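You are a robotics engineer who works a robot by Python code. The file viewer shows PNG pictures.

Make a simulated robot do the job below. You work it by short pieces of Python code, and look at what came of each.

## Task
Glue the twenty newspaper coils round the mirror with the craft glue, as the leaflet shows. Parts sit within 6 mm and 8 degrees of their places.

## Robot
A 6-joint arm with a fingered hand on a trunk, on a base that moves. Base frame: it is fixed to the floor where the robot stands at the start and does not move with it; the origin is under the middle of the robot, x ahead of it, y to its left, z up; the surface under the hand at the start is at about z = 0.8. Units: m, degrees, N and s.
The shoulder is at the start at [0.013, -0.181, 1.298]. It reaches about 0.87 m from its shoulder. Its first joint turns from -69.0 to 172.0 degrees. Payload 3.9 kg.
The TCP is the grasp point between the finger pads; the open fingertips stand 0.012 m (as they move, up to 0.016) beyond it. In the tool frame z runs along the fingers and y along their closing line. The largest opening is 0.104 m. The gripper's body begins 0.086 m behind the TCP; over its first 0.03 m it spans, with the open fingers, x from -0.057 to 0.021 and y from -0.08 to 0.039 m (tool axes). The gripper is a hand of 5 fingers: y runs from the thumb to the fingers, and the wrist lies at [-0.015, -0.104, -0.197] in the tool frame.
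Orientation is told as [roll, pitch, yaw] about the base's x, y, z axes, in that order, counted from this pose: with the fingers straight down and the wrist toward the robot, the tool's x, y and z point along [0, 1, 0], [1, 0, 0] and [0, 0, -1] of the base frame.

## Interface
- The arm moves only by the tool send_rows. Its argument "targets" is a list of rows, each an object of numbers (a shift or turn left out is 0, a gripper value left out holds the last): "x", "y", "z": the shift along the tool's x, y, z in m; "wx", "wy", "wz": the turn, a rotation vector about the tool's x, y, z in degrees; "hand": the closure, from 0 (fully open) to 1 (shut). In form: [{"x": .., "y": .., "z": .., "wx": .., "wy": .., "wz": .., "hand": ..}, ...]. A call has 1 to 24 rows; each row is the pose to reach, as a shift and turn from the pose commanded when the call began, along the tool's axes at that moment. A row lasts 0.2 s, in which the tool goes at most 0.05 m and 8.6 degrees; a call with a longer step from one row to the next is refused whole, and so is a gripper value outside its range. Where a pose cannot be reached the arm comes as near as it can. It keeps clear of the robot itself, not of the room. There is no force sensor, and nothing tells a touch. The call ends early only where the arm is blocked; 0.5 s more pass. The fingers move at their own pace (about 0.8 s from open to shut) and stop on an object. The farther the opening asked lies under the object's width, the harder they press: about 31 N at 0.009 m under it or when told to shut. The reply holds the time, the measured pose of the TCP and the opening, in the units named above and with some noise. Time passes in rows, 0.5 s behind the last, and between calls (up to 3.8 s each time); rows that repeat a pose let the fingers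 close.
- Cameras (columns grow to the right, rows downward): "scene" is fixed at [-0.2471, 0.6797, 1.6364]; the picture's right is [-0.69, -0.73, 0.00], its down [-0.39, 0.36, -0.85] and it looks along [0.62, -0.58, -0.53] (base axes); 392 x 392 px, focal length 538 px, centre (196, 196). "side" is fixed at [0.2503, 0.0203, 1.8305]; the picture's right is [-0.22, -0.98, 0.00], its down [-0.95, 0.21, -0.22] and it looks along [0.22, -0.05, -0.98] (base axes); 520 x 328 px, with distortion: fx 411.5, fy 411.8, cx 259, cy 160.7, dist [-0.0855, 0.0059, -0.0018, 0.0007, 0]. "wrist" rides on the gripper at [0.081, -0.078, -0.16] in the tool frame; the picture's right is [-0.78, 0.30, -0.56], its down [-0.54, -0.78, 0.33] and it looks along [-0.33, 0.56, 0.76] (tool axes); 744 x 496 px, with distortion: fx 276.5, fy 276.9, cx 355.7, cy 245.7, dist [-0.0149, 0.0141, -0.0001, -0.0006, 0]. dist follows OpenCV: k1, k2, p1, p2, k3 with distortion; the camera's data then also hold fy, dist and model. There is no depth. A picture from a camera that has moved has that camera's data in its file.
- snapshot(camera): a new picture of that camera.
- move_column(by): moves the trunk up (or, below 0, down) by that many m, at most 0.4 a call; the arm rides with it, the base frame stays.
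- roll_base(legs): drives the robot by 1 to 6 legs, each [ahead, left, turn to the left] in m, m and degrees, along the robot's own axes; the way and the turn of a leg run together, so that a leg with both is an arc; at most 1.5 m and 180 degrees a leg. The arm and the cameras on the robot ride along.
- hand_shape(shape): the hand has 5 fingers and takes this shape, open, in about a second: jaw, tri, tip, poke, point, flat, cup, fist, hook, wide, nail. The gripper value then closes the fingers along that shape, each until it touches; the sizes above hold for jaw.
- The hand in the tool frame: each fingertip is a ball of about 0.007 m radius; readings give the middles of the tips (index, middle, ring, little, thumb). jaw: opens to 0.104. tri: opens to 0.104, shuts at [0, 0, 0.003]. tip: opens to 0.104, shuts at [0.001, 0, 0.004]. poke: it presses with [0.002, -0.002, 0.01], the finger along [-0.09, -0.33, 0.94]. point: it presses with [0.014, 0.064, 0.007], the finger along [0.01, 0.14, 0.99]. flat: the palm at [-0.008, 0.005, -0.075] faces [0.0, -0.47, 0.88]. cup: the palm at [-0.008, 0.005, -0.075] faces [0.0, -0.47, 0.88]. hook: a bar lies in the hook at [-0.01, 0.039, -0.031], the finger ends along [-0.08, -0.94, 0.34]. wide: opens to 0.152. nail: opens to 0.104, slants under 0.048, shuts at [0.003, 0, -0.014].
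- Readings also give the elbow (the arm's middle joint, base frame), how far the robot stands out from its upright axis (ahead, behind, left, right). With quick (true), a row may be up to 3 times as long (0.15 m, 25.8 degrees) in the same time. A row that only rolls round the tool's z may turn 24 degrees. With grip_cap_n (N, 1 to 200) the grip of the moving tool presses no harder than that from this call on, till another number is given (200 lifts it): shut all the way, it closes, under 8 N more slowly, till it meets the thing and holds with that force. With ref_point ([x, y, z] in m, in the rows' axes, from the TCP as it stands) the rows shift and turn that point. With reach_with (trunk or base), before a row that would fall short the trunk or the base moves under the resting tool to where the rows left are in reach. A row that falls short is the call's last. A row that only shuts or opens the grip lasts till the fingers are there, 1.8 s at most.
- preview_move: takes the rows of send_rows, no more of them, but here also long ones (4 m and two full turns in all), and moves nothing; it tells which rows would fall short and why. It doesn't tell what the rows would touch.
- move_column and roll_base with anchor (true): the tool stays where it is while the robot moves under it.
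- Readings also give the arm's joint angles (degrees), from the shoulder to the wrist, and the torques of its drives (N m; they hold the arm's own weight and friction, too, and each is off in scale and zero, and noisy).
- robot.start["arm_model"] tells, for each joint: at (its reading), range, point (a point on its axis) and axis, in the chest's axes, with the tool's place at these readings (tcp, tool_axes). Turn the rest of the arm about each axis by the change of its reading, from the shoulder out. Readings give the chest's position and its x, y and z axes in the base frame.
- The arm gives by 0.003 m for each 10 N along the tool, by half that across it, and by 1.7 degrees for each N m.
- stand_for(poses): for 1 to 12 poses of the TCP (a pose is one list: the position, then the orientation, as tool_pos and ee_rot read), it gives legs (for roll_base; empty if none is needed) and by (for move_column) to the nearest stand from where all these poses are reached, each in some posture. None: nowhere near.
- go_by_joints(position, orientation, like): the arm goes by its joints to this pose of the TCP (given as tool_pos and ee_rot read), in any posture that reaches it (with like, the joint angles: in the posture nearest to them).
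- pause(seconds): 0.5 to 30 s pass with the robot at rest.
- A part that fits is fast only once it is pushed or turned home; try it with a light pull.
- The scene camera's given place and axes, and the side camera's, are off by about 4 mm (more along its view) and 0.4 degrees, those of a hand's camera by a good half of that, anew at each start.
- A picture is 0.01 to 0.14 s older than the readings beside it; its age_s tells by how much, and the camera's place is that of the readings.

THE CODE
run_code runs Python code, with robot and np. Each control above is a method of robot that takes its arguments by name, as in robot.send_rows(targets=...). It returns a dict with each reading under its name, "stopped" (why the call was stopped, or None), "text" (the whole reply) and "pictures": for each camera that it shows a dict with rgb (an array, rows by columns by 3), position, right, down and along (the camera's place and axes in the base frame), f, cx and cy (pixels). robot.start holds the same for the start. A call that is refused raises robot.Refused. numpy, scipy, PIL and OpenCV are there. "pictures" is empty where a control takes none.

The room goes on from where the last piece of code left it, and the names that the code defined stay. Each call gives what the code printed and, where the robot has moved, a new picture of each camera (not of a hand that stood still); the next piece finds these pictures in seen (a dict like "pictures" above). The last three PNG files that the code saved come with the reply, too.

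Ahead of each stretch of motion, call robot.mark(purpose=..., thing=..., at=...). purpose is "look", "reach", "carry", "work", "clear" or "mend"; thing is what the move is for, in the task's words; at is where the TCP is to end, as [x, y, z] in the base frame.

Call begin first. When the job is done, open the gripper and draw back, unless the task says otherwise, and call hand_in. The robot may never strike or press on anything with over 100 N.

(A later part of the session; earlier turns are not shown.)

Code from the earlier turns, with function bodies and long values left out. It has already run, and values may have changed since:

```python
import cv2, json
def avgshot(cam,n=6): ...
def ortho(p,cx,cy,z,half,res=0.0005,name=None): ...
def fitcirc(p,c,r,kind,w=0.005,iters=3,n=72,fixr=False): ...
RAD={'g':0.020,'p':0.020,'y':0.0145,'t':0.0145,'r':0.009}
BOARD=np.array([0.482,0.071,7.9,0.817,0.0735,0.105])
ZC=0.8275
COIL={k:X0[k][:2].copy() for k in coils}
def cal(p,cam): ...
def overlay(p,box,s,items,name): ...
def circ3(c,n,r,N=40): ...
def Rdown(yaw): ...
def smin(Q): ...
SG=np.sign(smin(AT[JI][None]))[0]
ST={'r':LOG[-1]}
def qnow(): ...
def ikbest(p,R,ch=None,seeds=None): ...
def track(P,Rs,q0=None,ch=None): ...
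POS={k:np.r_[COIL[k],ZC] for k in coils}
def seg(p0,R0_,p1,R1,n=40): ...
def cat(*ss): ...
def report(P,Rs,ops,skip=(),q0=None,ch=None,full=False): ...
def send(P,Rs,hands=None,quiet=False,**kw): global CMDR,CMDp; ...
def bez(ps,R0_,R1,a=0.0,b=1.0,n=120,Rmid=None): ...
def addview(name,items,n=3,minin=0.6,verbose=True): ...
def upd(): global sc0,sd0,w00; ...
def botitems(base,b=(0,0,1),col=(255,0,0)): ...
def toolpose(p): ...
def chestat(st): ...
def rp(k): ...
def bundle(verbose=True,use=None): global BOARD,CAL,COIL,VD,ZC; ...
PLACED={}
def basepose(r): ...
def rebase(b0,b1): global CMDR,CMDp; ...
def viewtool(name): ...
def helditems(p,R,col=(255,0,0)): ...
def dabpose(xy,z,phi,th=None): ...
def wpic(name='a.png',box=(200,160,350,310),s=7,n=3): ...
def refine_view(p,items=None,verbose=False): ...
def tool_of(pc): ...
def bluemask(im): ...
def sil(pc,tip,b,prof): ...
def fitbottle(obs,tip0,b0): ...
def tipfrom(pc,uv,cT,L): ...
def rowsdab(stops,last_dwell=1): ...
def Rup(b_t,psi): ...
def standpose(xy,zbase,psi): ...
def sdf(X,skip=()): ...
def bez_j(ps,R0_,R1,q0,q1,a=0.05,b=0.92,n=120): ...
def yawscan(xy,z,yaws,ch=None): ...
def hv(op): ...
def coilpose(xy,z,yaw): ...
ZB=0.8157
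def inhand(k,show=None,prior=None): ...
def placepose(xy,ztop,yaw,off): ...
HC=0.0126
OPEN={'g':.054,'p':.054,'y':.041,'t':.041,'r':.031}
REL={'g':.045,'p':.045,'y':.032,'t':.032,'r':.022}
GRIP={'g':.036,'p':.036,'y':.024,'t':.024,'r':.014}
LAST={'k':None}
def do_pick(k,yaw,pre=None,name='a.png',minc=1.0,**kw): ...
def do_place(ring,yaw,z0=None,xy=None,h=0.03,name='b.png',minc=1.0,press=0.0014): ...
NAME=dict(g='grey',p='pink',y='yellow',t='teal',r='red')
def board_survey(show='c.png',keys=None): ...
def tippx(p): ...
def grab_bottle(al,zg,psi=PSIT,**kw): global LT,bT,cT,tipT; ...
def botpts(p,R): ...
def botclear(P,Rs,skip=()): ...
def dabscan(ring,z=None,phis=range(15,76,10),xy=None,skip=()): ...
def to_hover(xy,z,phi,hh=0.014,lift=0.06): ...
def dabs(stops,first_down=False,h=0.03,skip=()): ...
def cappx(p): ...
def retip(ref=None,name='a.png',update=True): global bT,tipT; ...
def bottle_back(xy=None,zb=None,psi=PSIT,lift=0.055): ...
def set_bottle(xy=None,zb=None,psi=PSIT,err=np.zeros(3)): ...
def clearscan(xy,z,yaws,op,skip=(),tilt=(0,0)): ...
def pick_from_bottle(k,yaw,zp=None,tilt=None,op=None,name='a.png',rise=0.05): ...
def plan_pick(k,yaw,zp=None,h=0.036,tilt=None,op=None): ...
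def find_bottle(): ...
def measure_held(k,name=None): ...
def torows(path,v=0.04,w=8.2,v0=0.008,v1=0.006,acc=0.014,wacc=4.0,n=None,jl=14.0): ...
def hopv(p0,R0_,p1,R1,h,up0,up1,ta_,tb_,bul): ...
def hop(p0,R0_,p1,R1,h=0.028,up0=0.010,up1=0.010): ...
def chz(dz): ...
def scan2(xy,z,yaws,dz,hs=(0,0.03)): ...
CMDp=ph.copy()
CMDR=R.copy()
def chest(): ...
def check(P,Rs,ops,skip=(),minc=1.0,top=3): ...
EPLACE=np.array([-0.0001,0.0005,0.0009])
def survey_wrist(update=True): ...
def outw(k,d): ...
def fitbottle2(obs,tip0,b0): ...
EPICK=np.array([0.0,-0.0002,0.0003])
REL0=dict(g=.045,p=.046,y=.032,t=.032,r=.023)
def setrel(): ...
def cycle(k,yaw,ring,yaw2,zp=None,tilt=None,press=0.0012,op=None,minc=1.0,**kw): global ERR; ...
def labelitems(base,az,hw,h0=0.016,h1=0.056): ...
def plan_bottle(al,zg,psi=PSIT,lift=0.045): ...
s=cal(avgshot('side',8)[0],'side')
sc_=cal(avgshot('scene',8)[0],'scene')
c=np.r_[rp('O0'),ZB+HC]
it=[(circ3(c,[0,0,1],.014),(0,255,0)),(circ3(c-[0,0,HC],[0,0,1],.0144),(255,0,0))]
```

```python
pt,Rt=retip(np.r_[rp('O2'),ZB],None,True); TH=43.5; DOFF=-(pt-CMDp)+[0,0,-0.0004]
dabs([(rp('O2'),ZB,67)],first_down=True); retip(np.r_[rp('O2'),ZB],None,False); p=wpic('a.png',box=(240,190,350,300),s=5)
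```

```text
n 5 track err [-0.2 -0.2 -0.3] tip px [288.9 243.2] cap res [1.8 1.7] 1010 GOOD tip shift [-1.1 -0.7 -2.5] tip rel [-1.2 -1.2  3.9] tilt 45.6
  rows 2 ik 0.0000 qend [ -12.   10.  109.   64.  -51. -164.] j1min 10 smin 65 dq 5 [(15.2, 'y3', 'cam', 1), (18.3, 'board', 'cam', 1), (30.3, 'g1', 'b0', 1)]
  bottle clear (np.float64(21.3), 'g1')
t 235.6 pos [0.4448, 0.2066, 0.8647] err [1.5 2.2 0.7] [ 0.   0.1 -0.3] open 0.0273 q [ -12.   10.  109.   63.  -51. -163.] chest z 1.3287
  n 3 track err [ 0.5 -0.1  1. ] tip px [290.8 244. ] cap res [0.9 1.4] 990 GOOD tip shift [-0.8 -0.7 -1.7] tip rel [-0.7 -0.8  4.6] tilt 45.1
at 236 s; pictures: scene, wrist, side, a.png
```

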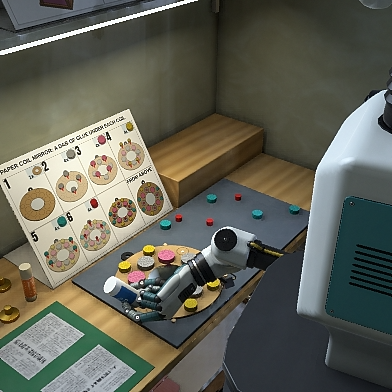

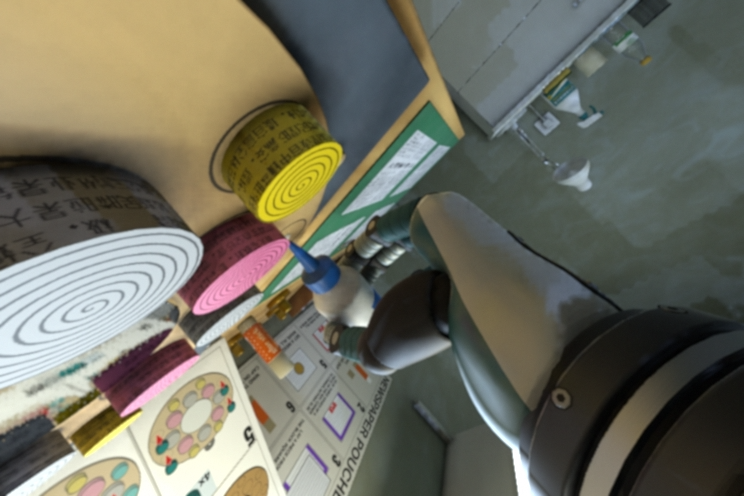

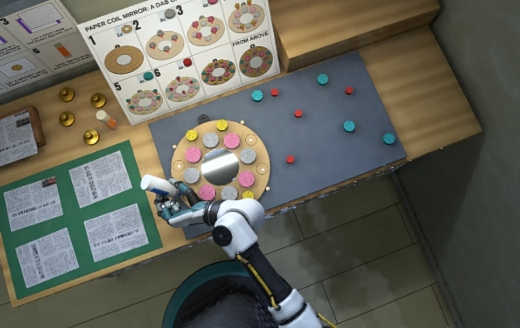

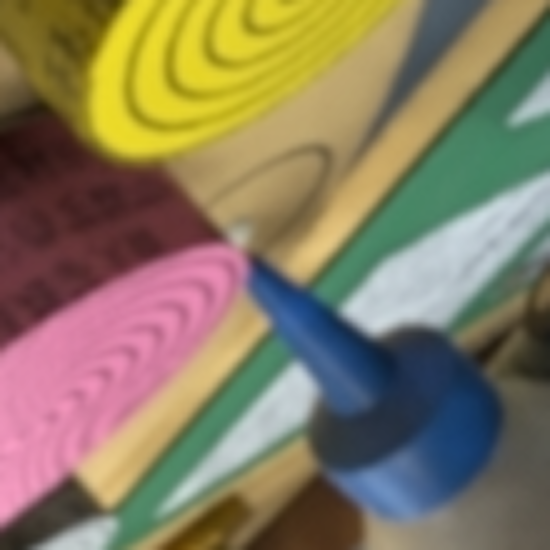

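```python
def cappx(p):
    f=p['rgb'][225:305,275:360].astype(np.float32); m=(((f[...,2]-f[...,0])/(f.sum(2)+20))>0.13).astype(np.uint8); m=cv2.morphologyEx(m,cv2.MORPH_CLOSE,np.ones((7,7),np.uint8))
    m=cv2.morphologyEx(m,cv2.MORPH_OPEN,cv2.getStructuringElement(cv2.MORPH_ELLIPSE,(17,17))); ys,xs=np.nonzero(m)
    return np.array([xs.mean()+275.5,ys.mean()+225.5]),len(xs)
TS=np.array([0.5635,0.2545])
pt,Rt=bottle_back(lift=0.05)
ortho(cal(avgshot('side',4)[0],'side'),*BOARD[:2],ZB,0.14,0.0004,'c.png');
for k in ('t1','t2','t3','t4'): print(k,COIL[k],scan2(COIL[k],.823,range(-60,81,20),0),'| clear',clearscan(COIL[k],.823,range(-60,81,20),.041,[k]))
for k,ys in (('O5',range(-14,14,4)),('O6',range(7,32,4)),('O1',range(66,88,3)),('O2',list(range(38,56,3))+list(range(114,128,3)))): print(k,scan2(rp(k),.829,ys,0),'| clear',clearscan(rp(k),.829,ys,.032))
```

```text
rows 25 ik 0.0000 qend [ 16.  11.  74.  69. -44.  11.] j1min 9 smin 52 dq 10 [(23.8, 'y3', 'cam', 0), (31.5, 'y4', 'h14', 24), (38.0, 'p1', 'h15', 24)]
  bottle clear (np.float64(25.8), 'g1')
t 239.0 pos [0.5049, 0.2301, 0.9153] err [-0.6  0.6  1.1] [ 0.2 -0.1 -0.1] open 0.0273 q [  4.  10. 105.  55. -55. -55.] chest z 1.3261
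t 242.1 pos [0.5637, 0.253, 0.8745] err [-2.1 -0.7  0.3] [ 0.  -0.1 -0.1] open 0.0273 q [ 16.  11.  75.  68. -44.  12.] chest z 1.3261
  n 1 track err [-0.7 -1.5  0.9] tip px [289.8 241.9] cap res [-0.4  0.3] 1143 GOOD tip shift [-0.   0.9 -0.2] tip rel None tilt 0.8
  base [0.562  0.2531 0.8139] axis [ 0.0132 -0.0003  0.9999]
t1 [ 0.6475 -0.0601] -60:48 -40:56 -20:66 0:79 20:68 40:47 60:-99 80:-99 | clear  -60:2 -40:10 -20:10 0:9 20:9 40:11 60:10 80:4
t2 [ 0.6558 -0.2386] -60:-99 -40:39 -20:42 0:20 20:-99 40:-99 60:-99 80:-99 | clear  -60:-1 -40:4 -20:-4 0:-6 20:-6 40:-4 60:-7 80:-6
t3 [ 0.461  -0.3649] -60:38 -40:9 -20:2 0:6 20:26 40:17 60:-99 80:-99 | clear  -60:74 -40:83 -20:75 0:63 20:53 40:47 60:48 80:47
t4 [ 0.5154 -0.273 ] -60:72 -40:65 -20:50 0:35 20:35 40:41 60:12 80:-99 | clear  -60:59 -40:58 -20:63 0:72 20:65 40:60 60:58 80:60
O5 -14:62 -10:66 -6:71 -2:76 2:77 6:76 10:74 | clear  -14:1 -10:-1 -6:-2 -2:-3 2:-4 6:-5 10:-6
O6 7:78 11:82 15:86 19:89 23:87 27:86 31:84 | clear  7:1 11:2 15:3 19:4 23:6 27:5 31:4
O1 66:28 69:30 72:31 75:32 78:33 81:34 84:35 87:35 | clear  66:-1 69:-0 72:1 75:2 78:3 81:2 84:1 87:0
O2 38:-5 41:-1 44:1 47:5 50:8 53:12 114:22 117:17 120:12 123:7 126:2 | clear  38:5 41:6 44:7 47:6 50:5 53:4 114:3 117:4 120:5 123:6 126:6
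at 242 s; pictures: scene, wrist, side, a.png, b.png, c.png
```

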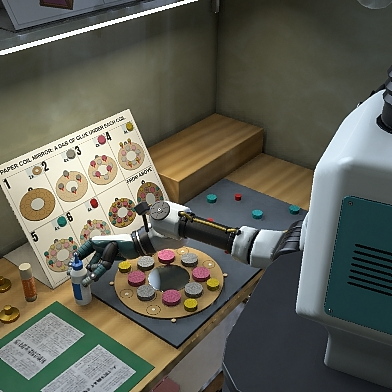

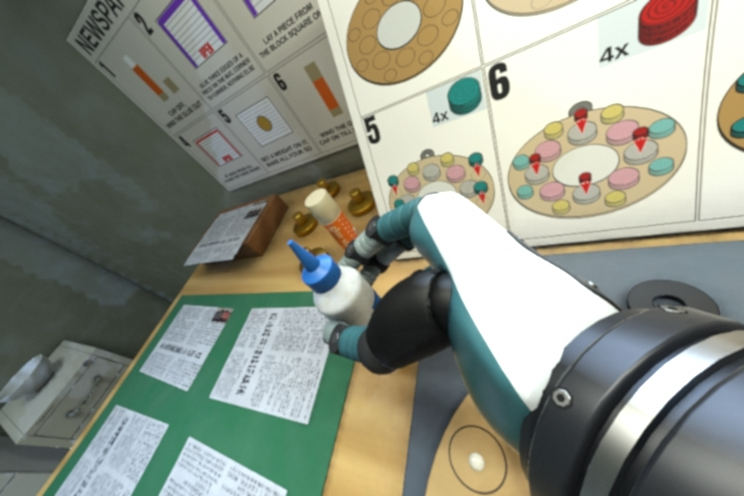

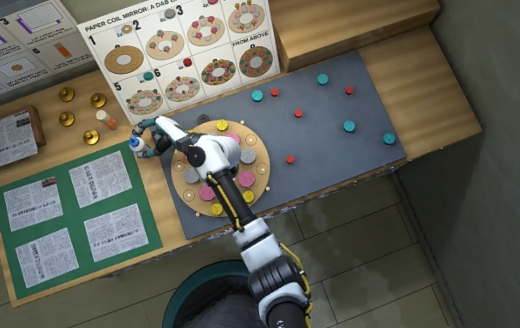

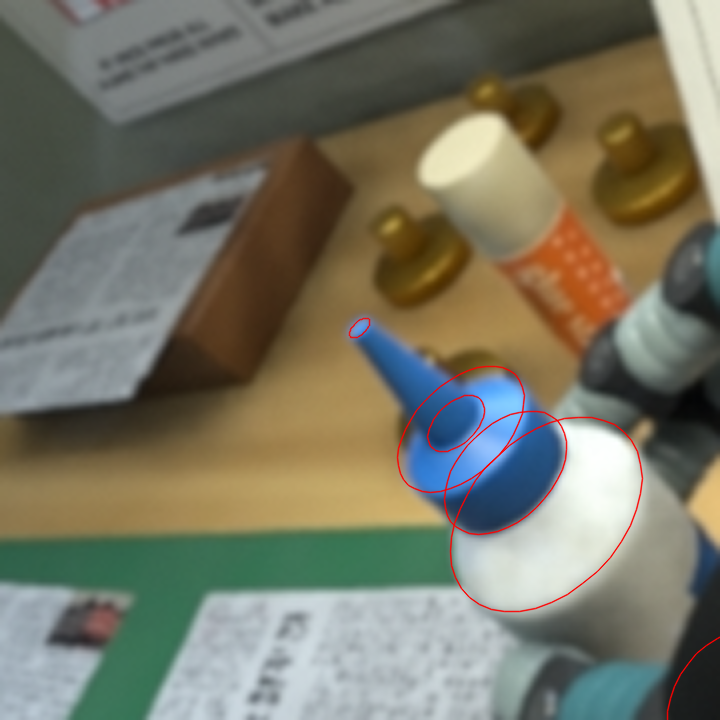

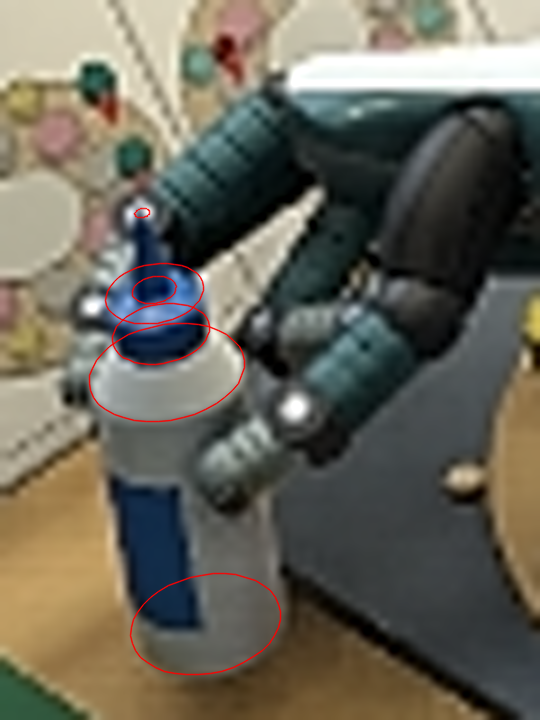

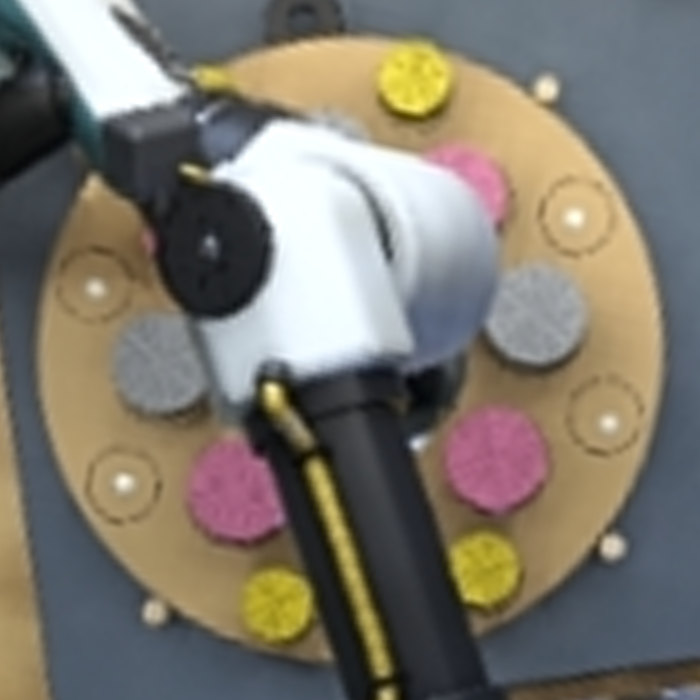

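```python
set_bottle(err=(pt-CMDp)*0.7)
print(ST['r']['opening'])
```

```text
t 244.3 pos [0.5669, 0.2542, 0.8611] err [ 0.6 -0.6 -0.3] [0.2 0.1 0. ] open 0.0652 q [ 17.  11.  71.  72. -43.   6.] chest z 1.3261
  tip at [0.5631 0.2542 0.9262]
0.0652
at 244 s; pictures: scene, wrist, side, a.png
```

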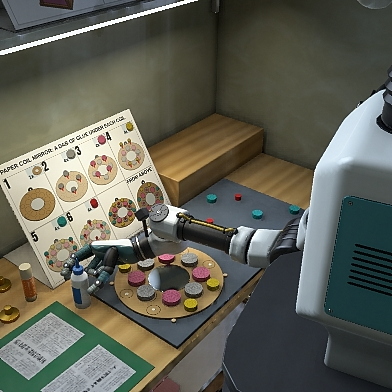

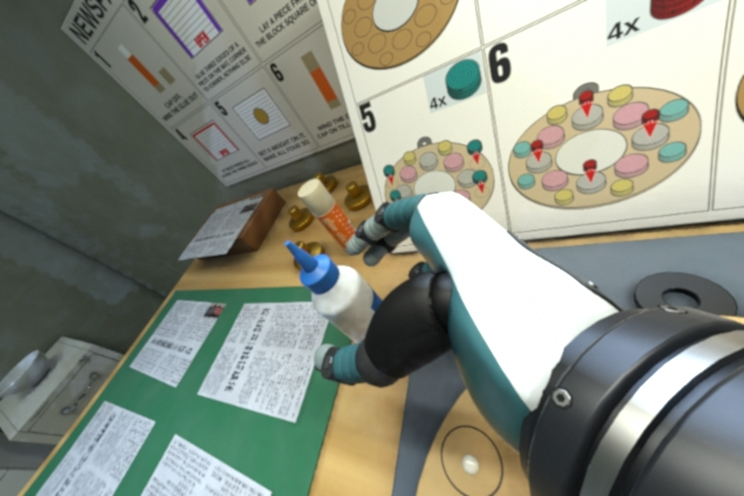

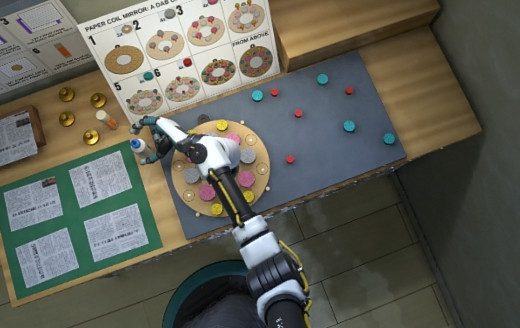

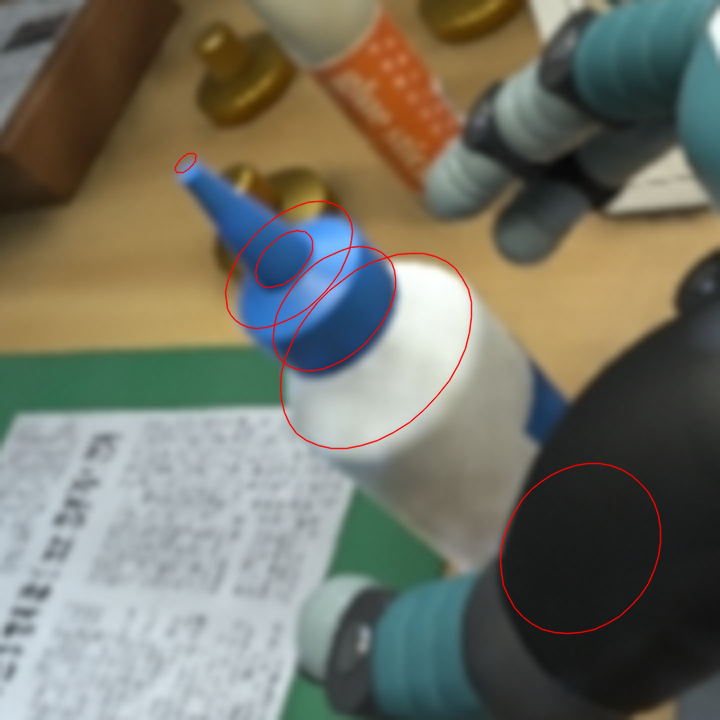

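```python
print(basepose(ST['r']), ST['r']['chest position'])
Y=list(range(-70,130,10))
for ring in ['O5','O6','O1','O2']:
    print(ring,rp(ring).round(4)); print('  clear',clearscan(rp(ring),ZB+HC-0.001,Y,0.033))
    print('  reach',scan2(rp(ring),ZB+HC,Y,0.03))
```

```text
[-0.0264  0.1847 21.2   ] [-0.0516, 0.1684, 1.3261]
O5 [ 0.4557 -0.0305]
  clear  -70:-2 -60:-2 -50:-0 -40:2 -30:6 -20:3 -10:-1 0:-4 10:-6 20:-7 30:-5 40:-5 50:-7 60:-7 70:-5 80:-4 90:-6 100:-5 110:-4 120:-4
  reach -70:23 -60:25 -50:29 -40:35 -30:42 -20:50 -10:60 0:71 10:83 20:82 30:78 40:74 50:71 60:72 70:76 80:76 90:75 100:74 110:59 120:36
O6 [ 0.5356 -0.019 ]
  clear  -70:3 -60:4 -50:0 -40:-2 -30:-4 -20:-4 -10:-4 0:-2 10:1 20:5 30:4 40:0 50:-3 60:-4 70:-5 80:-3 90:-3 100:-5 110:-5 120:-5
  reach -70:26 -60:29 -50:32 -40:37 -30:42 -20:49 -10:57 0:66 10:75 20:84 30:81 40:79 50:78 60:77 70:72 80:65 90:55 100:43 110:26 120:-99
O1 [0.5077 0.1739]
  clear  -70:-6 -60:-6 -50:-8 -40:-8 -30:-6 -20:-2 -10:2 0:3 10:-0 20:-3 30:-5 40:-6 50:-5 60:-3 70:-0 80:2 90:-1 100:-3 110:-4 120:-4
  reach -70:-37 -60:-38 -50:-38 -40:-38 -30:-36 -20:-33 -10:-29 0:-23 10:-16 20:-8 30:0 40:9 50:17 60:24 70:29 80:32 90:34 100:33 110:32 120:29
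O2 [0.4278 0.1624]
  clear  -70:-6 -60:-4 -50:-4 -40:-5 -30:-4 -20:-2 -10:-4 0:-5 10:-4 20:-2 30:2 40:6 50:5 60:2 70:-1 80:-2 90:-2 100:-1 110:1 120:4
  reach -70:-55 -60:-57 -50:-58 -40:-58 -30:-56 -20:-54 -10:-49 0:-43 10:-34 20:-24 30:-13 40:-2 50:9 60:18 70:25 80:30 90:32 100:33 110:31 120:24
at 244 s; pictures: none, as the robot has not moved
```

```python
b=basepose(ST['r'])
def sc(xy,z,yaw,ch,hs=(0,0.03)): return min(ikbest(np.r_[xy,z+h],Rdown(yaw),ch)[1] for h in hs)
def best(xy,z,yaws,ch):
    v=[(sc(xy,z,y,ch),y) for y in yaws]; return '%d@%d'%max(v)
c0=chestat([b[0],b[1],b[2],0.03]); print(c0[0],chest()[0])
for dy in (0,8,14,20):
  for dz in (0.03,0.0):
    ch=chestat([b[0],b[1],b[2]+dy,dz])
    print(dy,dz,'O1 -3/78',int(sc(rp('O1'),ZB+HC,-3,ch)),int(sc(rp('O1'),ZB+HC,78,ch)),'O2 43/120',int(sc(rp('O2'),ZB+HC,43,ch)),int(sc(rp('O2'),ZB+HC,120,ch)),'O5',int(sc(rp('O5'),ZB+HC,-29,ch)),'O6',int(sc(rp('O6'),ZB+HC,23,ch)),
      ' '.join(k+' '+best(POS[k][:2],ZC,(-60,-40,-20,0,20),ch) for k in ['t1','t2','t3','t4','r2']))
```

```text
[-0.0491  0.1717  1.326 ] [-0.0506  0.1659  1.3231]
0 0.03 O1 -3/78 -24 37 O2 43/120 6 15 O5 50 O6 86 t1 79@0 t2 33@-20 t3 42@-60 t4 73@-60 r2 -99@20
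0 0.0 O1 -3/78 -26 39 O2 43/120 5 4 O5 55 O6 82 t1 86@0 t2 51@-40 t3 12@20 t4 61@-60 r2 14@-40
8 0.03 O1 -3/78 2 69 O2 43/120 36 38 O5 73 O6 73 t1 91@-20 t2 49@-40 t3 -99@20 t4 41@-60 r2 15@-40
8 0.0 O1 -3/78 1 74 O2 43/120 39 32 O5 59 O6 57 t1 93@-20 t2 58@-40 t3 -99@20 t4 -99@20 r2 40@-40
14 0.03 O1 -3/78 22 85 O2 43/120 60 66 O5 55 O6 39 t1 87@-40 t2 52@-40 t3 -99@20 t4 -99@20 r2 31@-40
14 0.0 O1 -3/78 23 79 O2 43/120 54 65 O5 35 O6 -99 t1 82@-40 t2 51@-40 t3 -99@20 t4 -99@20 r2 42@-40
20 0.03 O1 -3/78 44 73 O2 43/120 62 67 O5 29 O6 -99 t1 74@-40 t2 45@-60 t3 -99@20 t4 -99@20 r2 34@-40
20 0.0 O1 -3/78 48 65 O2 43/120 47 58 O5 -99 O6 -99 t1 68@-60 t2 40@-60 t3 -99@20 t4 -99@20 r2 35@-60
at 244 s; pictures: none, as the robot has not moved
```

```python
for dy in (10,12,14,16):
    ch=chestat([b[0],b[1],b[2]+dy,0.03]); ch=(ch[0]+[-.0015,-.006,-.003],ch[1])
    print(dy,'O1',int(sc(rp('O1'),ZB+HC,-3,ch)),int(sc(rp('O1'),ZB+HC,0,ch)),'O2',int(sc(rp('O2'),ZB+HC,43,ch)),' '.join(k+' '+best(POS[k][:2],ZC,(-60,-40,-20,0,20,40),ch) for k in ['t1','r1','r2','r3','r4']),
      ' '.join(k+' '+best(rp(k),ZB+2*HC,(-40,-20,0,20,40,60),ch) for k in ['I0','I2','I4','I6']))
Y=list(range(-70,50,10))
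for k in ['t1','t2','t3','t4']:
    print(k,'clear',clearscan(POS[k][:2],ZC+0.0009,Y,0.041,skip=(k,))); print('   reach',scan2(POS[k][:2],ZC,Y,0.0))
for ring,Y in (('O5',range(-38,-20,3)),('O6',range(14,34,3)),('O1',range(-12,8,3)),('O2',range(34,56,3))): print(ring,clearscan(rp(ring),ZB+HC-0.0005,Y,0.033))
print({k:v for k,v in ST['r'].items() if k not in('pictures','text')})
```

```text
10 O1 6 9 O2 40 t1 91@-20 r1 85@-40 r2 29@-40 r3 76@-60 r4 62@-60 I0 84@20 I2 77@60 I4 51@20 I6 73@-20
12 O1 13 16 O2 48 t1 90@-20 r1 83@-40 r2 32@-40 r3 71@-60 r4 55@-60 I0 85@20 I2 74@60 I4 54@0 I6 74@-40
14 O1 20 22 O2 56 t1 87@-40 r1 80@-40 r2 35@-40 r3 65@-60 r4 48@-60 I0 82@20 I2 74@40 I4 52@0 I6 72@-40
16 O1 27 30 O2 65 t1 84@-40 r1 76@-40 r2 36@-40 r3 58@-60 r4 39@-60 I0 83@0 I2 71@40 I4 50@0 I6 66@-40
t1 clear  -70:-0 -60:2 -50:5 -40:10 -30:12 -20:11 -10:9 0:9 10:10 20:9 30:10 40:11
   reach -70:38 -60:48 -50:51 -40:56 -30:61 -20:66 -10:73 0:79 10:75 20:68 30:59 40:47
t2 clear  -70:-1 -60:-1 -50:2 -40:4 -30:-0 -20:-4 -10:-5 0:-6 10:-5 20:-6 30:-5 40:-4
   reach -70:-99 -60:-99 -50:27 -40:39 -30:43 -20:41 -10:34 0:20 10:-99 20:-99 30:-99 40:-99
t3 clear  -70:70 -60:74 -50:78 -40:83 -30:81 -20:75 -10:69 0:63 10:58 20:53 30:49 40:47
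   reach -70:46 -60:38 -50:27 -40:10 -30:-99 -20:2 -10:-99 0:6 10:15 20:26 30:30 40:17
t4 clear  -70:58 -60:59 -50:58 -40:58 -30:60 -20:64 -10:69 0:73 10:69 20:66 30:62 40:60
   reach -70:74 -60:72 -50:70 -40:65 -30:59 -20:50 -10:42 0:35 10:32 20:35 30:43 40:41
O5  -38:3 -35:4 -32:5 -29:6 -26:6 -23:4
O6  14:2 17:4 20:5 23:6 26:6 29:5 32:3
O1  -12:1 -9:2 -6:3 -3:4 0:3 3:2 6:1
O2  34:3 37:5 40:6 43:7 46:6 49:5 52:4 55:3
{'stopped': None, 'time_s': 244.3, 'tool_pos': [0.5669, 0.2542, 0.8611], 'ee_rot': [65.6, 1.2, 6.5], 'opening': 0.0652, 'shape': 'tri', 'fingertips': [[0.0092, 0.0404, 0.0032], [-0.0089, 0.0418, 0.0037], [-0.0252, -0.0069, -0.0561], [-0.0371, -0.008, -0.063], [0.0004, -0.0412, 0.0021]], 'joint angles': [17.1, 10.9, 0.0, 71.1, 72.2, -42.8, 6.0], 'joint torques': [16.36, 4.01, -0.18, 8.7, 0.21, 0.34, -0.04], 'elbow': [0.1842, 0.0029, 1.0275], "joints allow a turn about the tool's z of": [110.0, -30.0], 'trunk travel left (down, up)': [-0.43, 0.027], 'robot x, y, heading': [-0.0264, 0.1847, 21.2], 'stands out': [0.639, 0.304, 0.295, 0.358], 'chest position': [-0.0516, 0.1684, 1.3261], 'chest axes': [[0.9325, 0.3612, -0.0034], [-0.3612, 0.9325, 0.0024], [0.0041, -0.001, 1.0]]}
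at 244 s; pictures: none, as the robot has not moved
```

```python
def do_place2(ring,yaw,z0=None,xy=None,h=0.03,name='b.png',minc=1.0,press=0.0012,hh=0.008,bias=0.0008,plan_only=False):
    k=LAST['k']; z0=ZB if z0 is None else z0; xy=rp(ring) if xy is None else xy
    R=Rdown(yaw)@LAST['Rrel']; want=np.r_[xy,z0+HC-press]-R@(LAST['off']+[0,bias-0.0004,0]); pp=want-EPLACE; ph=pp+[0,0,hh]
    a,b=torows(hop(CMDp,CMDR,ph,R,h=h-0.004,up0=0.016,up1=0.009),v=0.045,v0=0.007,v1=0.004,acc=0.011,w=8.5,wacc=8)
    under=[x for x in PLACED if PLACED[x]==ring]; print('place',k,'on',ring)
    check(np.r_[a,[pp]*2],np.r_[b,[R]*2],np.r_[[GRIP[k[0]]]*(len(a)+1),[REL[k[0]]]],skip=[k,'table','board']+under,minc=minc)
    if plan_only: return
    robot.mark(purpose="carry",thing=NAME[k[0]]+" coil",at=pp.round(3).tolist())
    POS.pop(k); send(a,b)
    p,wv,pt,Rt=inhand(k); e=pt+Rt@LAST['off']-(want+[0,0,hh]+R@LAST['off']); print('  hover err',(e*1e3).round(1))
    assert np.abs(e).max()<0.005
    p2=pp-e*[0.85,0.85,0.5]
    P=np.array([p2+[0,0,hh*0.62],p2+[0,0,hh*0.27],p2+[0,0,0.0003],p2,p2]); send(P,np.array([R]*len(P)))
    PLACED[k]=ring; p,wv,pt,Rt=inhand(k); c0=np.r_[xy,z0+HC]; f=fitcirc(wv,c0,RAD[k[0]],'top',w=0.005,fixr=True)
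    POS[k]=f['c'] if f else c0
    print('  pose err',((pt-want)*1e3).round(1),'off ring',None if f is None else ((f['c']-c0)[:2]*1e3).round(1),'inl %.2f'%(f['inl'] if f else 0),'open',ST['r']['opening'])
    if name: overlay(wv,(260,215,420,375),4,[(circ3(c0,[0,0,1],RAD[k[0]]),(0,255,0))],name)
s=cal(avgshot('side',6)[0],'side')
for k in ['t1','t2','t3','t4','r1','r2','r3','r4']:
    f=fitcirc(s,POS[k],RAD[k[0]],'edge',w=0.004,fixr=True); print(k,POS[k].round(4),None if f is None else (((f['c']-POS[k])*1e3).round(1),round(f['inl'],2)))
ERR=EPICK
pick_from_bottle('t3',28,zp=ZC+0.0009)
```

```text
t1 [ 0.6475 -0.0601  0.8228] (array([0.1, 0.2, 0. ]), 0.85)
t2 [ 0.6558 -0.2386  0.8228] (array([-0.1, -0. ,  0. ]), 0.93)
t3 [ 0.461  -0.3649  0.8228] (array([-0.3, -0.1,  0. ]), 0.82)
t4 [ 0.5154 -0.273   0.8228] (array([ 0.1, -0.1,  0. ]), 0.94)
r1 [ 0.6472 -0.1063  0.8228] (array([-0. ,  0.2,  0. ]), 0.75)
r2 [ 0.6599 -0.2835  0.8228] None
r3 [ 0.5769 -0.1536  0.8228] (array([0.2, 0.2, 0. ]), 0.75)
r4 [ 0.4629 -0.1045  0.8228] (array([0.4, 0. , 0. ]), 0.57)
pick t3
  rows 18 ik 0.0000 qend [-12.  66.  50. 118. -45. -70.] j1min 13 smin 21 dq 14 [(12.7, 'bottle', 'h8', 0), (16.4, 'y4', 'h26', 1), (30.1, 'g3', 'h26', 2)]
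Traceback (most recent call last):
  File "code104", line 22, in <module>
    pick_from_bottle('t3',28,zp=ZC+0.0009)
    ~~~~~~~~~~~~~~~~^^^^^^^^^^^^^^^^^^^^^^
  File "code63", line 8, in pick_from_bottle
    ops=np.array([.066]*4+[op]*(len(a)-4)); print('pick',k); check(a,b,ops,skip=(k,'table','board'),minc=2)
                                                             ~~~~~^^^^^^^^^^^^^^^^^^^^^^^^^^^^^^^^^^^^^^^^^
  File "code74", line 8, in check
    assert E.max()<1e-3 and Q[:,1].min()>-3 and sm>22 and dq<22 and cl[0][0]>minc, 'plan not ok'
           ^^^^^^^^^^^^^^^^^^^^^^^^^^^^^^^^^^^^^^^^^^^^^^^^^^^^^^^^^^^^^^^^^^^^^^
AssertionError: plan not ok
at 244 s; pictures: none, as the robot has not moved
```

```python
def plan_pfb(k,yaw,zp,rise=0.05,off2=(0,0,.07),t0=0.1,t1=0.93,bk=0.12):
    R=Rdown(yaw); pg=np.r_[POS[k][:2],zp]+R[:,1]*0.0012+R[:,0]*0.0004-ERR; p1=pg+[0,0,0.014]; qg,m=ikbest(p1,R)
    back=-CMDR[:,2]*[1,1,0]; back/=np.linalg.norm(back)
    path=cat(bez_j([CMDp,CMDp+back*bk+[0,0,rise],p1+np.array(off2),p1],CMDR,R,qnow(),qg,t0,t1),seg(p1,R,pg,R,10))
    a,b=torows(path,v=0.045,v0=0.008,v1=0.004,acc=0.013,w=8.5,wacc=8); return a,b,pg,R,qg
for k,yaw in (('t3',28),('t3',32),('t4',26),('t4',35)):
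  for off2 in ((0,0,.07),(0.04,0.02,.06),(0.07,0.03,0.06)):
    a,b_,pg,R,qg=plan_pfb(k,yaw,ZC+0.0009,off2=off2); Q,E=track(a,b_); sm=smin(Q)*SG*1000
    print(k,yaw,off2,len(a),'E %.4f'%E.max(),'smin',sm.round(0)[-10:],Q[-1].round(0))
```

```text
t3 28 (0, 0, 0.07) 18 E 0.0000 smin [46. 41. 33. 25. 21. 21. 25. 32. 33. 32.] [-12.  66.  50. 118. -45. -70.]
t3 28 (0.04, 0.02, 0.06) 18 E 0.0000 smin [50. 48. 46. 40. 34. 32. 32. 34. 33. 32.] [-12.  66.  50. 118. -45. -70.]
t3 28 (0.07, 0.03, 0.06) 18 E 0.0000 smin [52. 51. 49. 45. 40. 37. 35. 34. 33. 32.] [-12.  66.  50. 118. -45. -70.]
t3 32 (0, 0, 0.07) 18 E 0.0000 smin [50. 47. 39. 30. 26. 25. 28. 32. 30. 28.] [ -7.  65.  45. 116. -51. -75.]
t3 32 (0.04, 0.02, 0.06) 18 E 0.0000 smin [53. 52. 49. 42. 37. 35. 34. 33. 30. 28.] [ -7.  65.  45. 116. -51. -75.]
t3 32 (0.07, 0.03, 0.06) 18 E 0.0000 smin [55. 53. 50. 45. 41. 37. 35. 32. 30. 28.] [ -7.  65.  45. 116. -51. -75.]
t4 26 (0, 0, 0.07) 16 E 0.0000 smin [55. 53. 49. 46. 42. 40. 40. 42. 43. 43.] [-10.  61.  69.  90. -38. -39.]
t4 26 (0.04, 0.02, 0.06) 16 E 0.0000 smin [56. 55. 53. 51. 49. 47. 45. 44. 43. 43.] [-10.  61.  69.  90. -38. -39.]
t4 26 (0.07, 0.03, 0.06) 16 E 0.0000 smin [57. 56. 55. 53. 51. 49. 47. 44. 43. 43.] [-10.  61.  69.  90. -38. -39.]
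t4 35 (0, 0, 0.07) 16 E 0.0000 smin [57. 55. 53. 51. 49. 47. 45. 45. 44. 44.] [ -4.  59.  62.  96. -47. -56.]
t4 35 (0.04, 0.02, 0.06) 16 E 0.0000 smin [58. 57. 56. 54. 52. 50. 47. 45. 44. 44.] [ -4.  59.  62.  96. -47. -56.]
t4 35 (0.07, 0.03, 0.06) 16 E 0.0000 smin [58. 58. 57. 56. 53. 50. 47. 45. 44. 44.] [ -4.  59.  62.  96. -47. -56.]
at 244 s; pictures: none, as the robot has not moved
```

```python
def pfb(k,yaw,zp,name='a.png',op=None,**kw):
    a,b,pg,R,qg=plan_pfb(k,yaw,zp,**kw); op=op or OPEN[k[0]]
    ops=np.array([.066]*4+[op]*(len(a)-4)); print('pick',k); check(a,b,ops,skip=(k,'table','board'),minc=2)
    robot.mark(purpose="reach",thing=NAME[k[0]]+" coil",at=pg.round(3).tolist())
    send(np.r_[a,[pg]*2],np.r_[b,[R]*2],hands=[hv(x) for x in ops]+[1.0]*2,grip_cap_n=8)
    off,f=measure_held(k,name); LAST.update(k=k,off=off,Rrel=Rdown(yaw).T@CMDR)
pfb('t3',28,ZC+0.0009,off2=(0.04,0.02,.06))
```

```text
pick t3
  rows 18 ik 0.0000 qend [-12.  66.  50. 118. -45. -70.] j1min 13 smin 32 dq 11 [(12.5, 'bottle', 'h8', 0), (16.6, 'y4', 'h26', 1), (30.3, 'p1', 'h15', 0)]
t 249.2 pos [0.4603, -0.3654, 0.8235] err [-1.6 -1.7  0.1] [ 0.2  0.1 -0.2] open 0.0182 q [-12.  66.  50. 118. -45. -70.] chest z 1.3259
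  track err [-1.  -2.3 -0.6] in hand [ 1.9 -2.8  0. ] inl 0.93 open 0.0182 tips y [ 0.0158  0.0154 -0.0229]
at 249 s; pictures: scene, wrist, side, a.png
```

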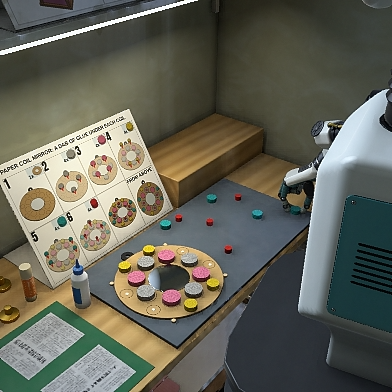

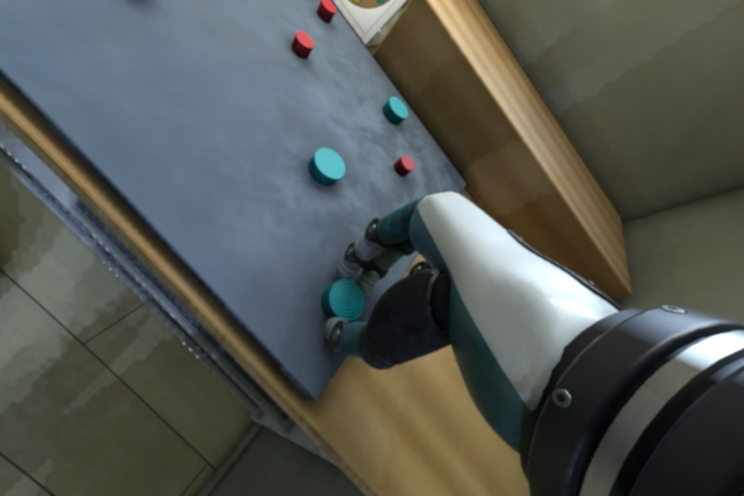

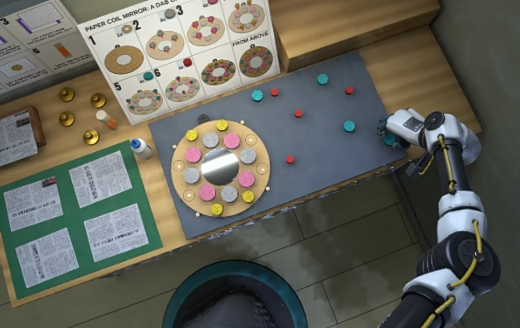

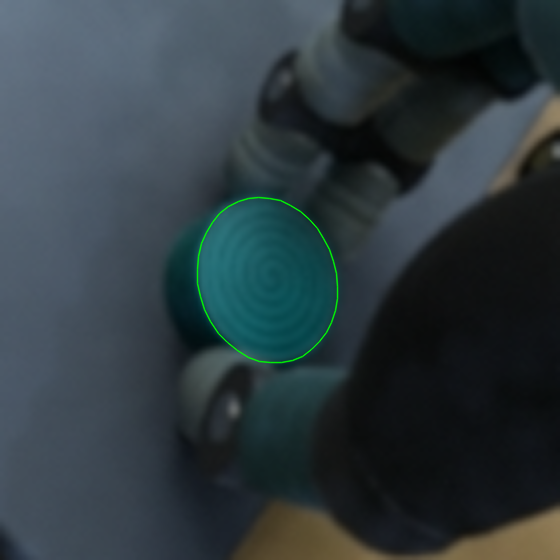

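```python
def hover_meas(k,name=None):
    p,wv,pt,Rt=inhand(k); F=np.array(ST['r']['fingertips']); r=RAD[k[0]]
    pt=pt.copy(); pt[2]=(pt[2]+ST['r']['tool_pos'][2])/2 if False else pt[2]
    c0=pt+Rt@np.array([LAST['off'][0],F[4,1]+r+0.0058,LAST['off'][2]]); f=fitcirc(wv,c0,r,'top',w=0.004,fixr=True)
    off=Rt.T@(f['c']-pt); print('  hover in hand',(off*1e3).round(1),'inl %.2f'%f['inl'],'open',ST['r']['opening'],'tips y',F[[0,1,4],1],'track',((pt-CMDp)*1e3).round(1))
    if name: overlay(wv,(260,215,420,375),4,[(circ3(f['c'],[0,0,1],r),(0,255,0))],name)
    return f,off,pt
def place_hover(ring,yaw,z0=None,xy=None,h=0.03,minc=1.0,press=0.0012,hh=0.008,bias=0.0007):
    k=LAST['k']; z0=ZB if z0 is None else z0; xy=rp(ring) if xy is None else xy
    R=Rdown(yaw)@LAST['Rrel']; ctop=np.r_[xy,z0+HC-press]-R[:,1]*bias; pp=ctop-R@LAST['off']-EPLACE; ph=pp+[0,0,hh]
    a,b=torows(hop(CMDp,CMDR,ph,R,h=h-0.004,up0=0.016,up1=0.009),v=0.045,v0=0.007,v1=0.004,acc=0.011,w=8.5,wacc=8)
    under=[x for x in PLACED if PLACED[x]==ring]; print('place',k,'on',ring)
    check(np.r_[a,[pp]*2],np.r_[b,[R]*2],np.r_[[GRIP[k[0]]]*(len(a)+1),[REL0[k[0]]]],skip=[k,'table','board']+under,minc=minc)
    robot.mark(purpose="carry",thing=NAME[k[0]]+" coil",at=pp.round(3).tolist())
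    POS.pop(k,None); send(a,b); LAST.update(ring=ring,ctop=ctop,pp=pp,hh=hh,c0=np.r_[xy,z0+HC])
    f,off,pt=hover_meas(k,'a.png'); e=f['c']-(ctop+[0,0,hh]); LAST.update(e=e,off2=off,inl=f['inl']); print('  hover err',(e*1e3).round(1))
def place_down(name='b.png',g=(0.9,0.9,0.5)):
    k=LAST['k']; e=LAST['e']; hh=LAST['hh']; R=CMDR; assert np.abs(e).max()<0.005 and LAST['inl']>0.6
    p2=LAST['pp']-e*np.array(g); LAST['off']=LAST['off2']
    P=np.array([p2+[0,0,hh*0.62],p2+[0,0,hh*0.27],p2+[0,0,0.0003],p2,p2]); send(P,np.array([R]*len(P)))
    PLACED[k]=LAST['ring']; p,wv,pt,Rt=inhand(k); c0=LAST['c0']; f=fitcirc(wv,c0,RAD[k[0]],'top',w=0.004,fixr=True)
    POS[k]=f['c'] if f else c0
    print('  track',((pt-CMDp)*1e3).round(1),'off ring',None if f is None else ((f['c']-c0)[:2]*1e3).round(1),'inl %.2f'%(f['inl'] if f else 0),'open',ST['r']['opening'],np.array(ST['r']['fingertips'])[[0,1,4],1])
    if name: overlay(wv,(260,215,420,375),4,[(circ3(c0,[0,0,1],RAD[k[0]]),(0,255,0))],name)
place_hover('O6',24)
```

```text
hop (0.03, 0.95, 0.04)
place t3 on O6
  rows 15 ik 0.0000 qend [  1.  28.  92.  30. -56.  -2.] j1min 28 smin 34 dq 14 [(8.8, 'g2', 'h8', 14), (9.1, 'p4', 'h0', 14), (19.7, 't4', 'h0', 3)]
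t 252.4 pos [0.5375, -0.0195, 0.8342] err [-0.9  0.9 -0. ] [0.2 0.1 0.1] open 0.0165 q [  1.  29.  94.  30. -57.  -1.] chest z 1.3274
  hover in hand [ 2.4 -2.1  0. ] inl 0.75 open 0.0165 tips y [ 0.0158  0.0139 -0.0213] track [-0.8  0.6 -0.3]
  hover err [-0.3  0.8 -1.2]
at 252 s; pictures: scene, wrist, side, a.png
```

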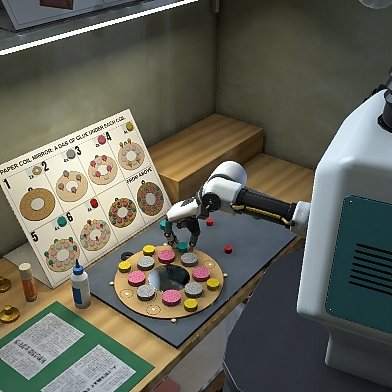

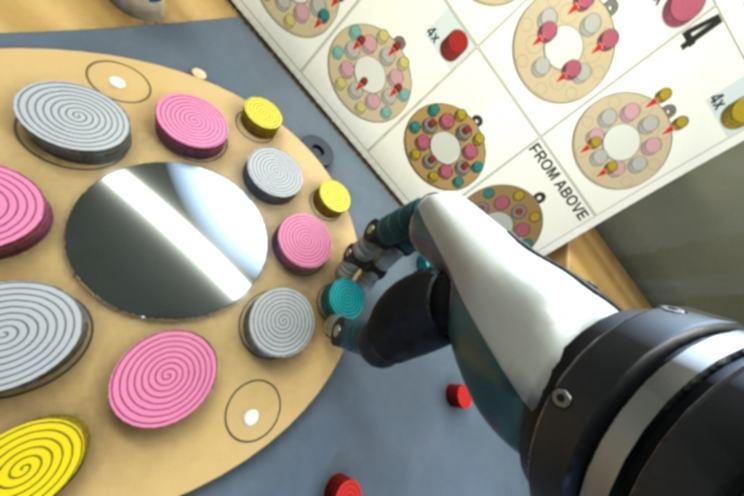

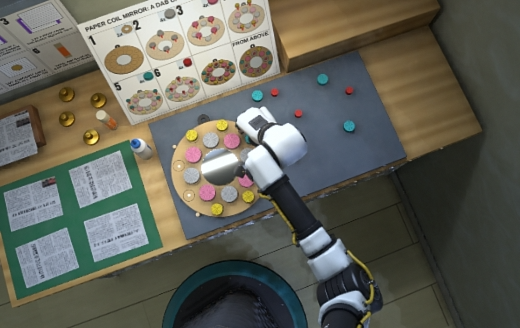

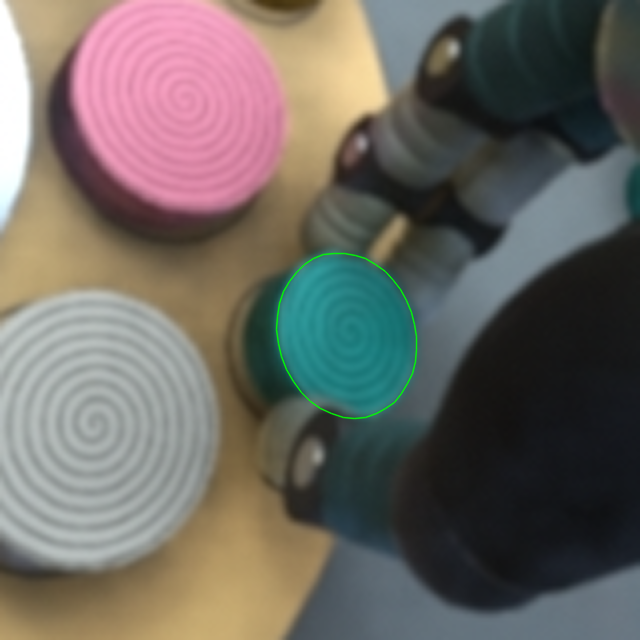

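```python
place_down(g=(0.9,0.9,0.3))
```

```text
t 253.5 pos [0.5385, -0.0202, 0.8283] err [-0.1  0.9  1.7] [ 0.2 -0.   0.2] open 0.0166 q [  1.  29.  93.  30. -56.  -2.] chest z 1.3283
  track [ 0.1 -0.4  2.1] off ring [ 0.4 -1.4] inl 0.88 open 0.0166 [ 0.0158  0.0139 -0.0213]
at 254 s; pictures: scene, wrist, side, b.png
```

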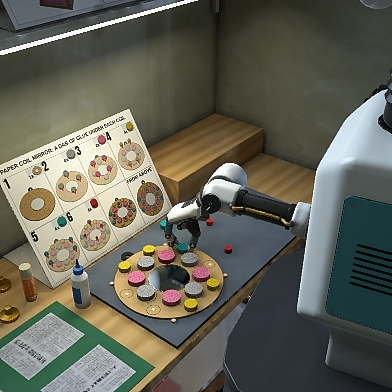

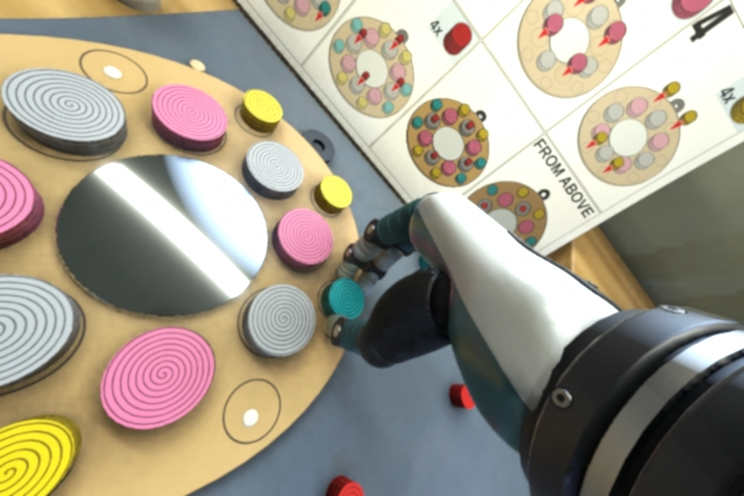

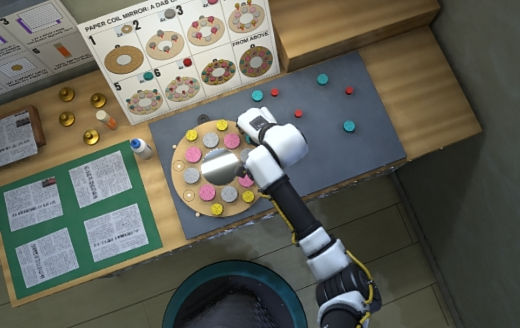

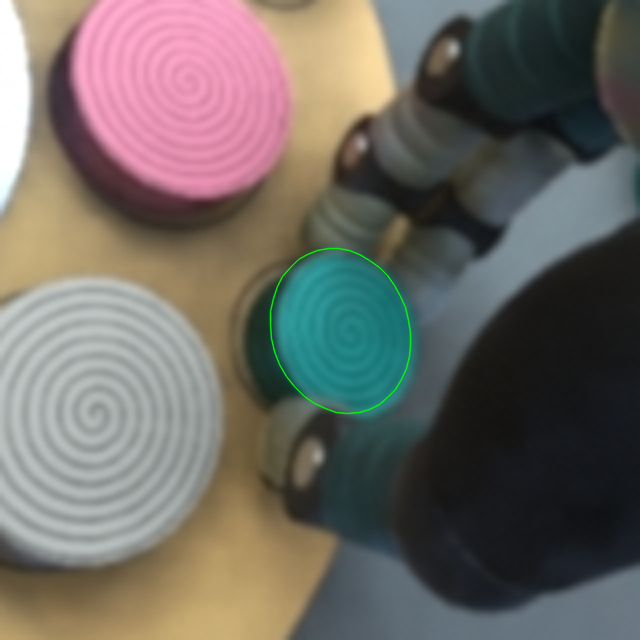

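```python
setrel(); ERR=EPICK; do_pick('t4',-32,zp=ZC+0.0012,name='c.png')
assert abs(LAST['off'][1])<0.0035 and -0.001<LAST['off'][2]<0.0028
place_hover('O5',-28)
```

```text
release at 0.0339
  hop (0.03, 0.95, 0)
pick t4
  rows 13 ik 0.0000 qend [-13.  49.  80.  16. -48.  64.] j1min 29 smin 67 dq 11 [(9.2, 'g2', 'h8', 0), (9.9, 'p4', 'h0', 0), (27.8, 'y2', 'h1', 0)]
t 259.0 pos [0.5148, -0.2731, 0.8242] err [-1.8 -0.   0.5] [ 0.2  0.1 -0. ] open 0.0214 q [-14.  49.  81.  16. -48.  65.] chest z 1.3282
  track err [-0.9 -1.2 -0.5] in hand [ 0.8 -0.5  0.4] inl 0.94 open 0.0214 tips y [ 0.0175  0.0173 -0.0191]
  hop (0.03, 0.95, 0)
place t4 on O5
  rows 12 ik 0.0000 qend [ -9.  13. 103. -17. -71.  56.] j1min 13 smin 66 dq 8 [(7.0, 'p3', 'h8', 11), (7.5, 'g2', 'h0', 9), (23.1, 'r4', 'h4', 6)]
t 261.5 pos [0.456, -0.0328, 0.8333] err [ 0.8 -1.2 -1.3] [-0.1  0.2 -0.2] open 0.0214 q [ -9.  13. 104. -17. -73.  56.] chest z 1.3266
  hover in hand [ 1.  -0.6  0.4] inl 0.94 open 0.0214 tips y [ 0.0175  0.0173 -0.0191] track [ 0.4 -1.7 -1.6]
  hover err [ 0.4 -1.9 -2.5]
at 261 s; pictures: scene, wrist, side, c.png, a.png
```

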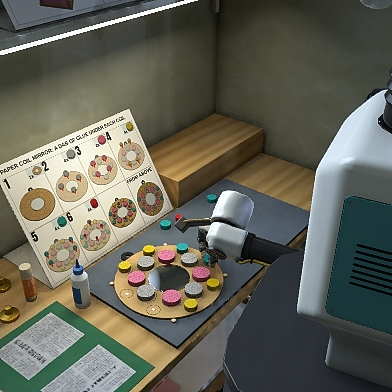

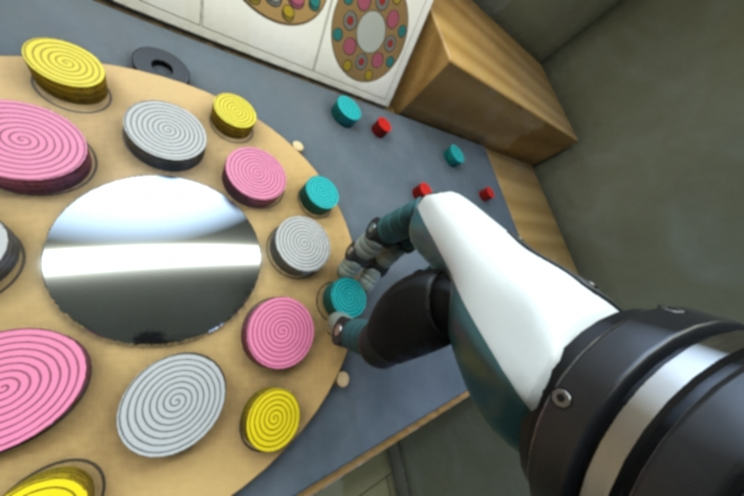

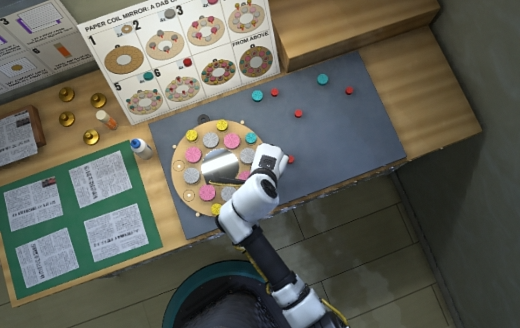

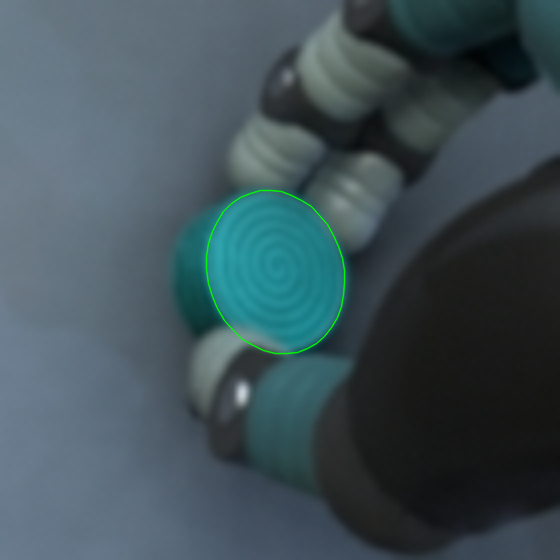

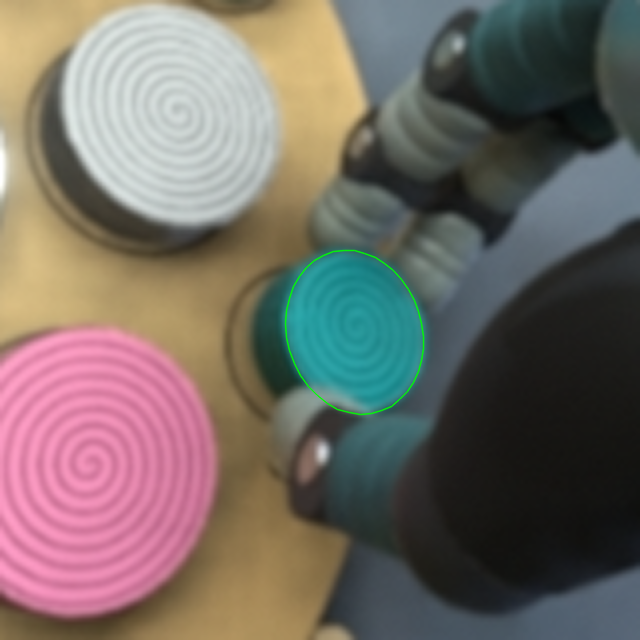

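```python
place_down(g=(0.85,0.85,0.35))
```

```text
t 262.5 pos [0.4544, -0.0308, 0.8285] err [-0.5 -0.9  1. ] [-0.2  0.1 -0.2] open 0.0215 q [ -9.  13. 104. -18. -72.  56.] chest z 1.3266
  track [-0.2 -1.2  1.5] off ring [-1.1 -0.2] inl 0.93 open 0.0215 [ 0.0175  0.0173 -0.0192]
at 263 s; pictures: scene, wrist, side, b.png
```

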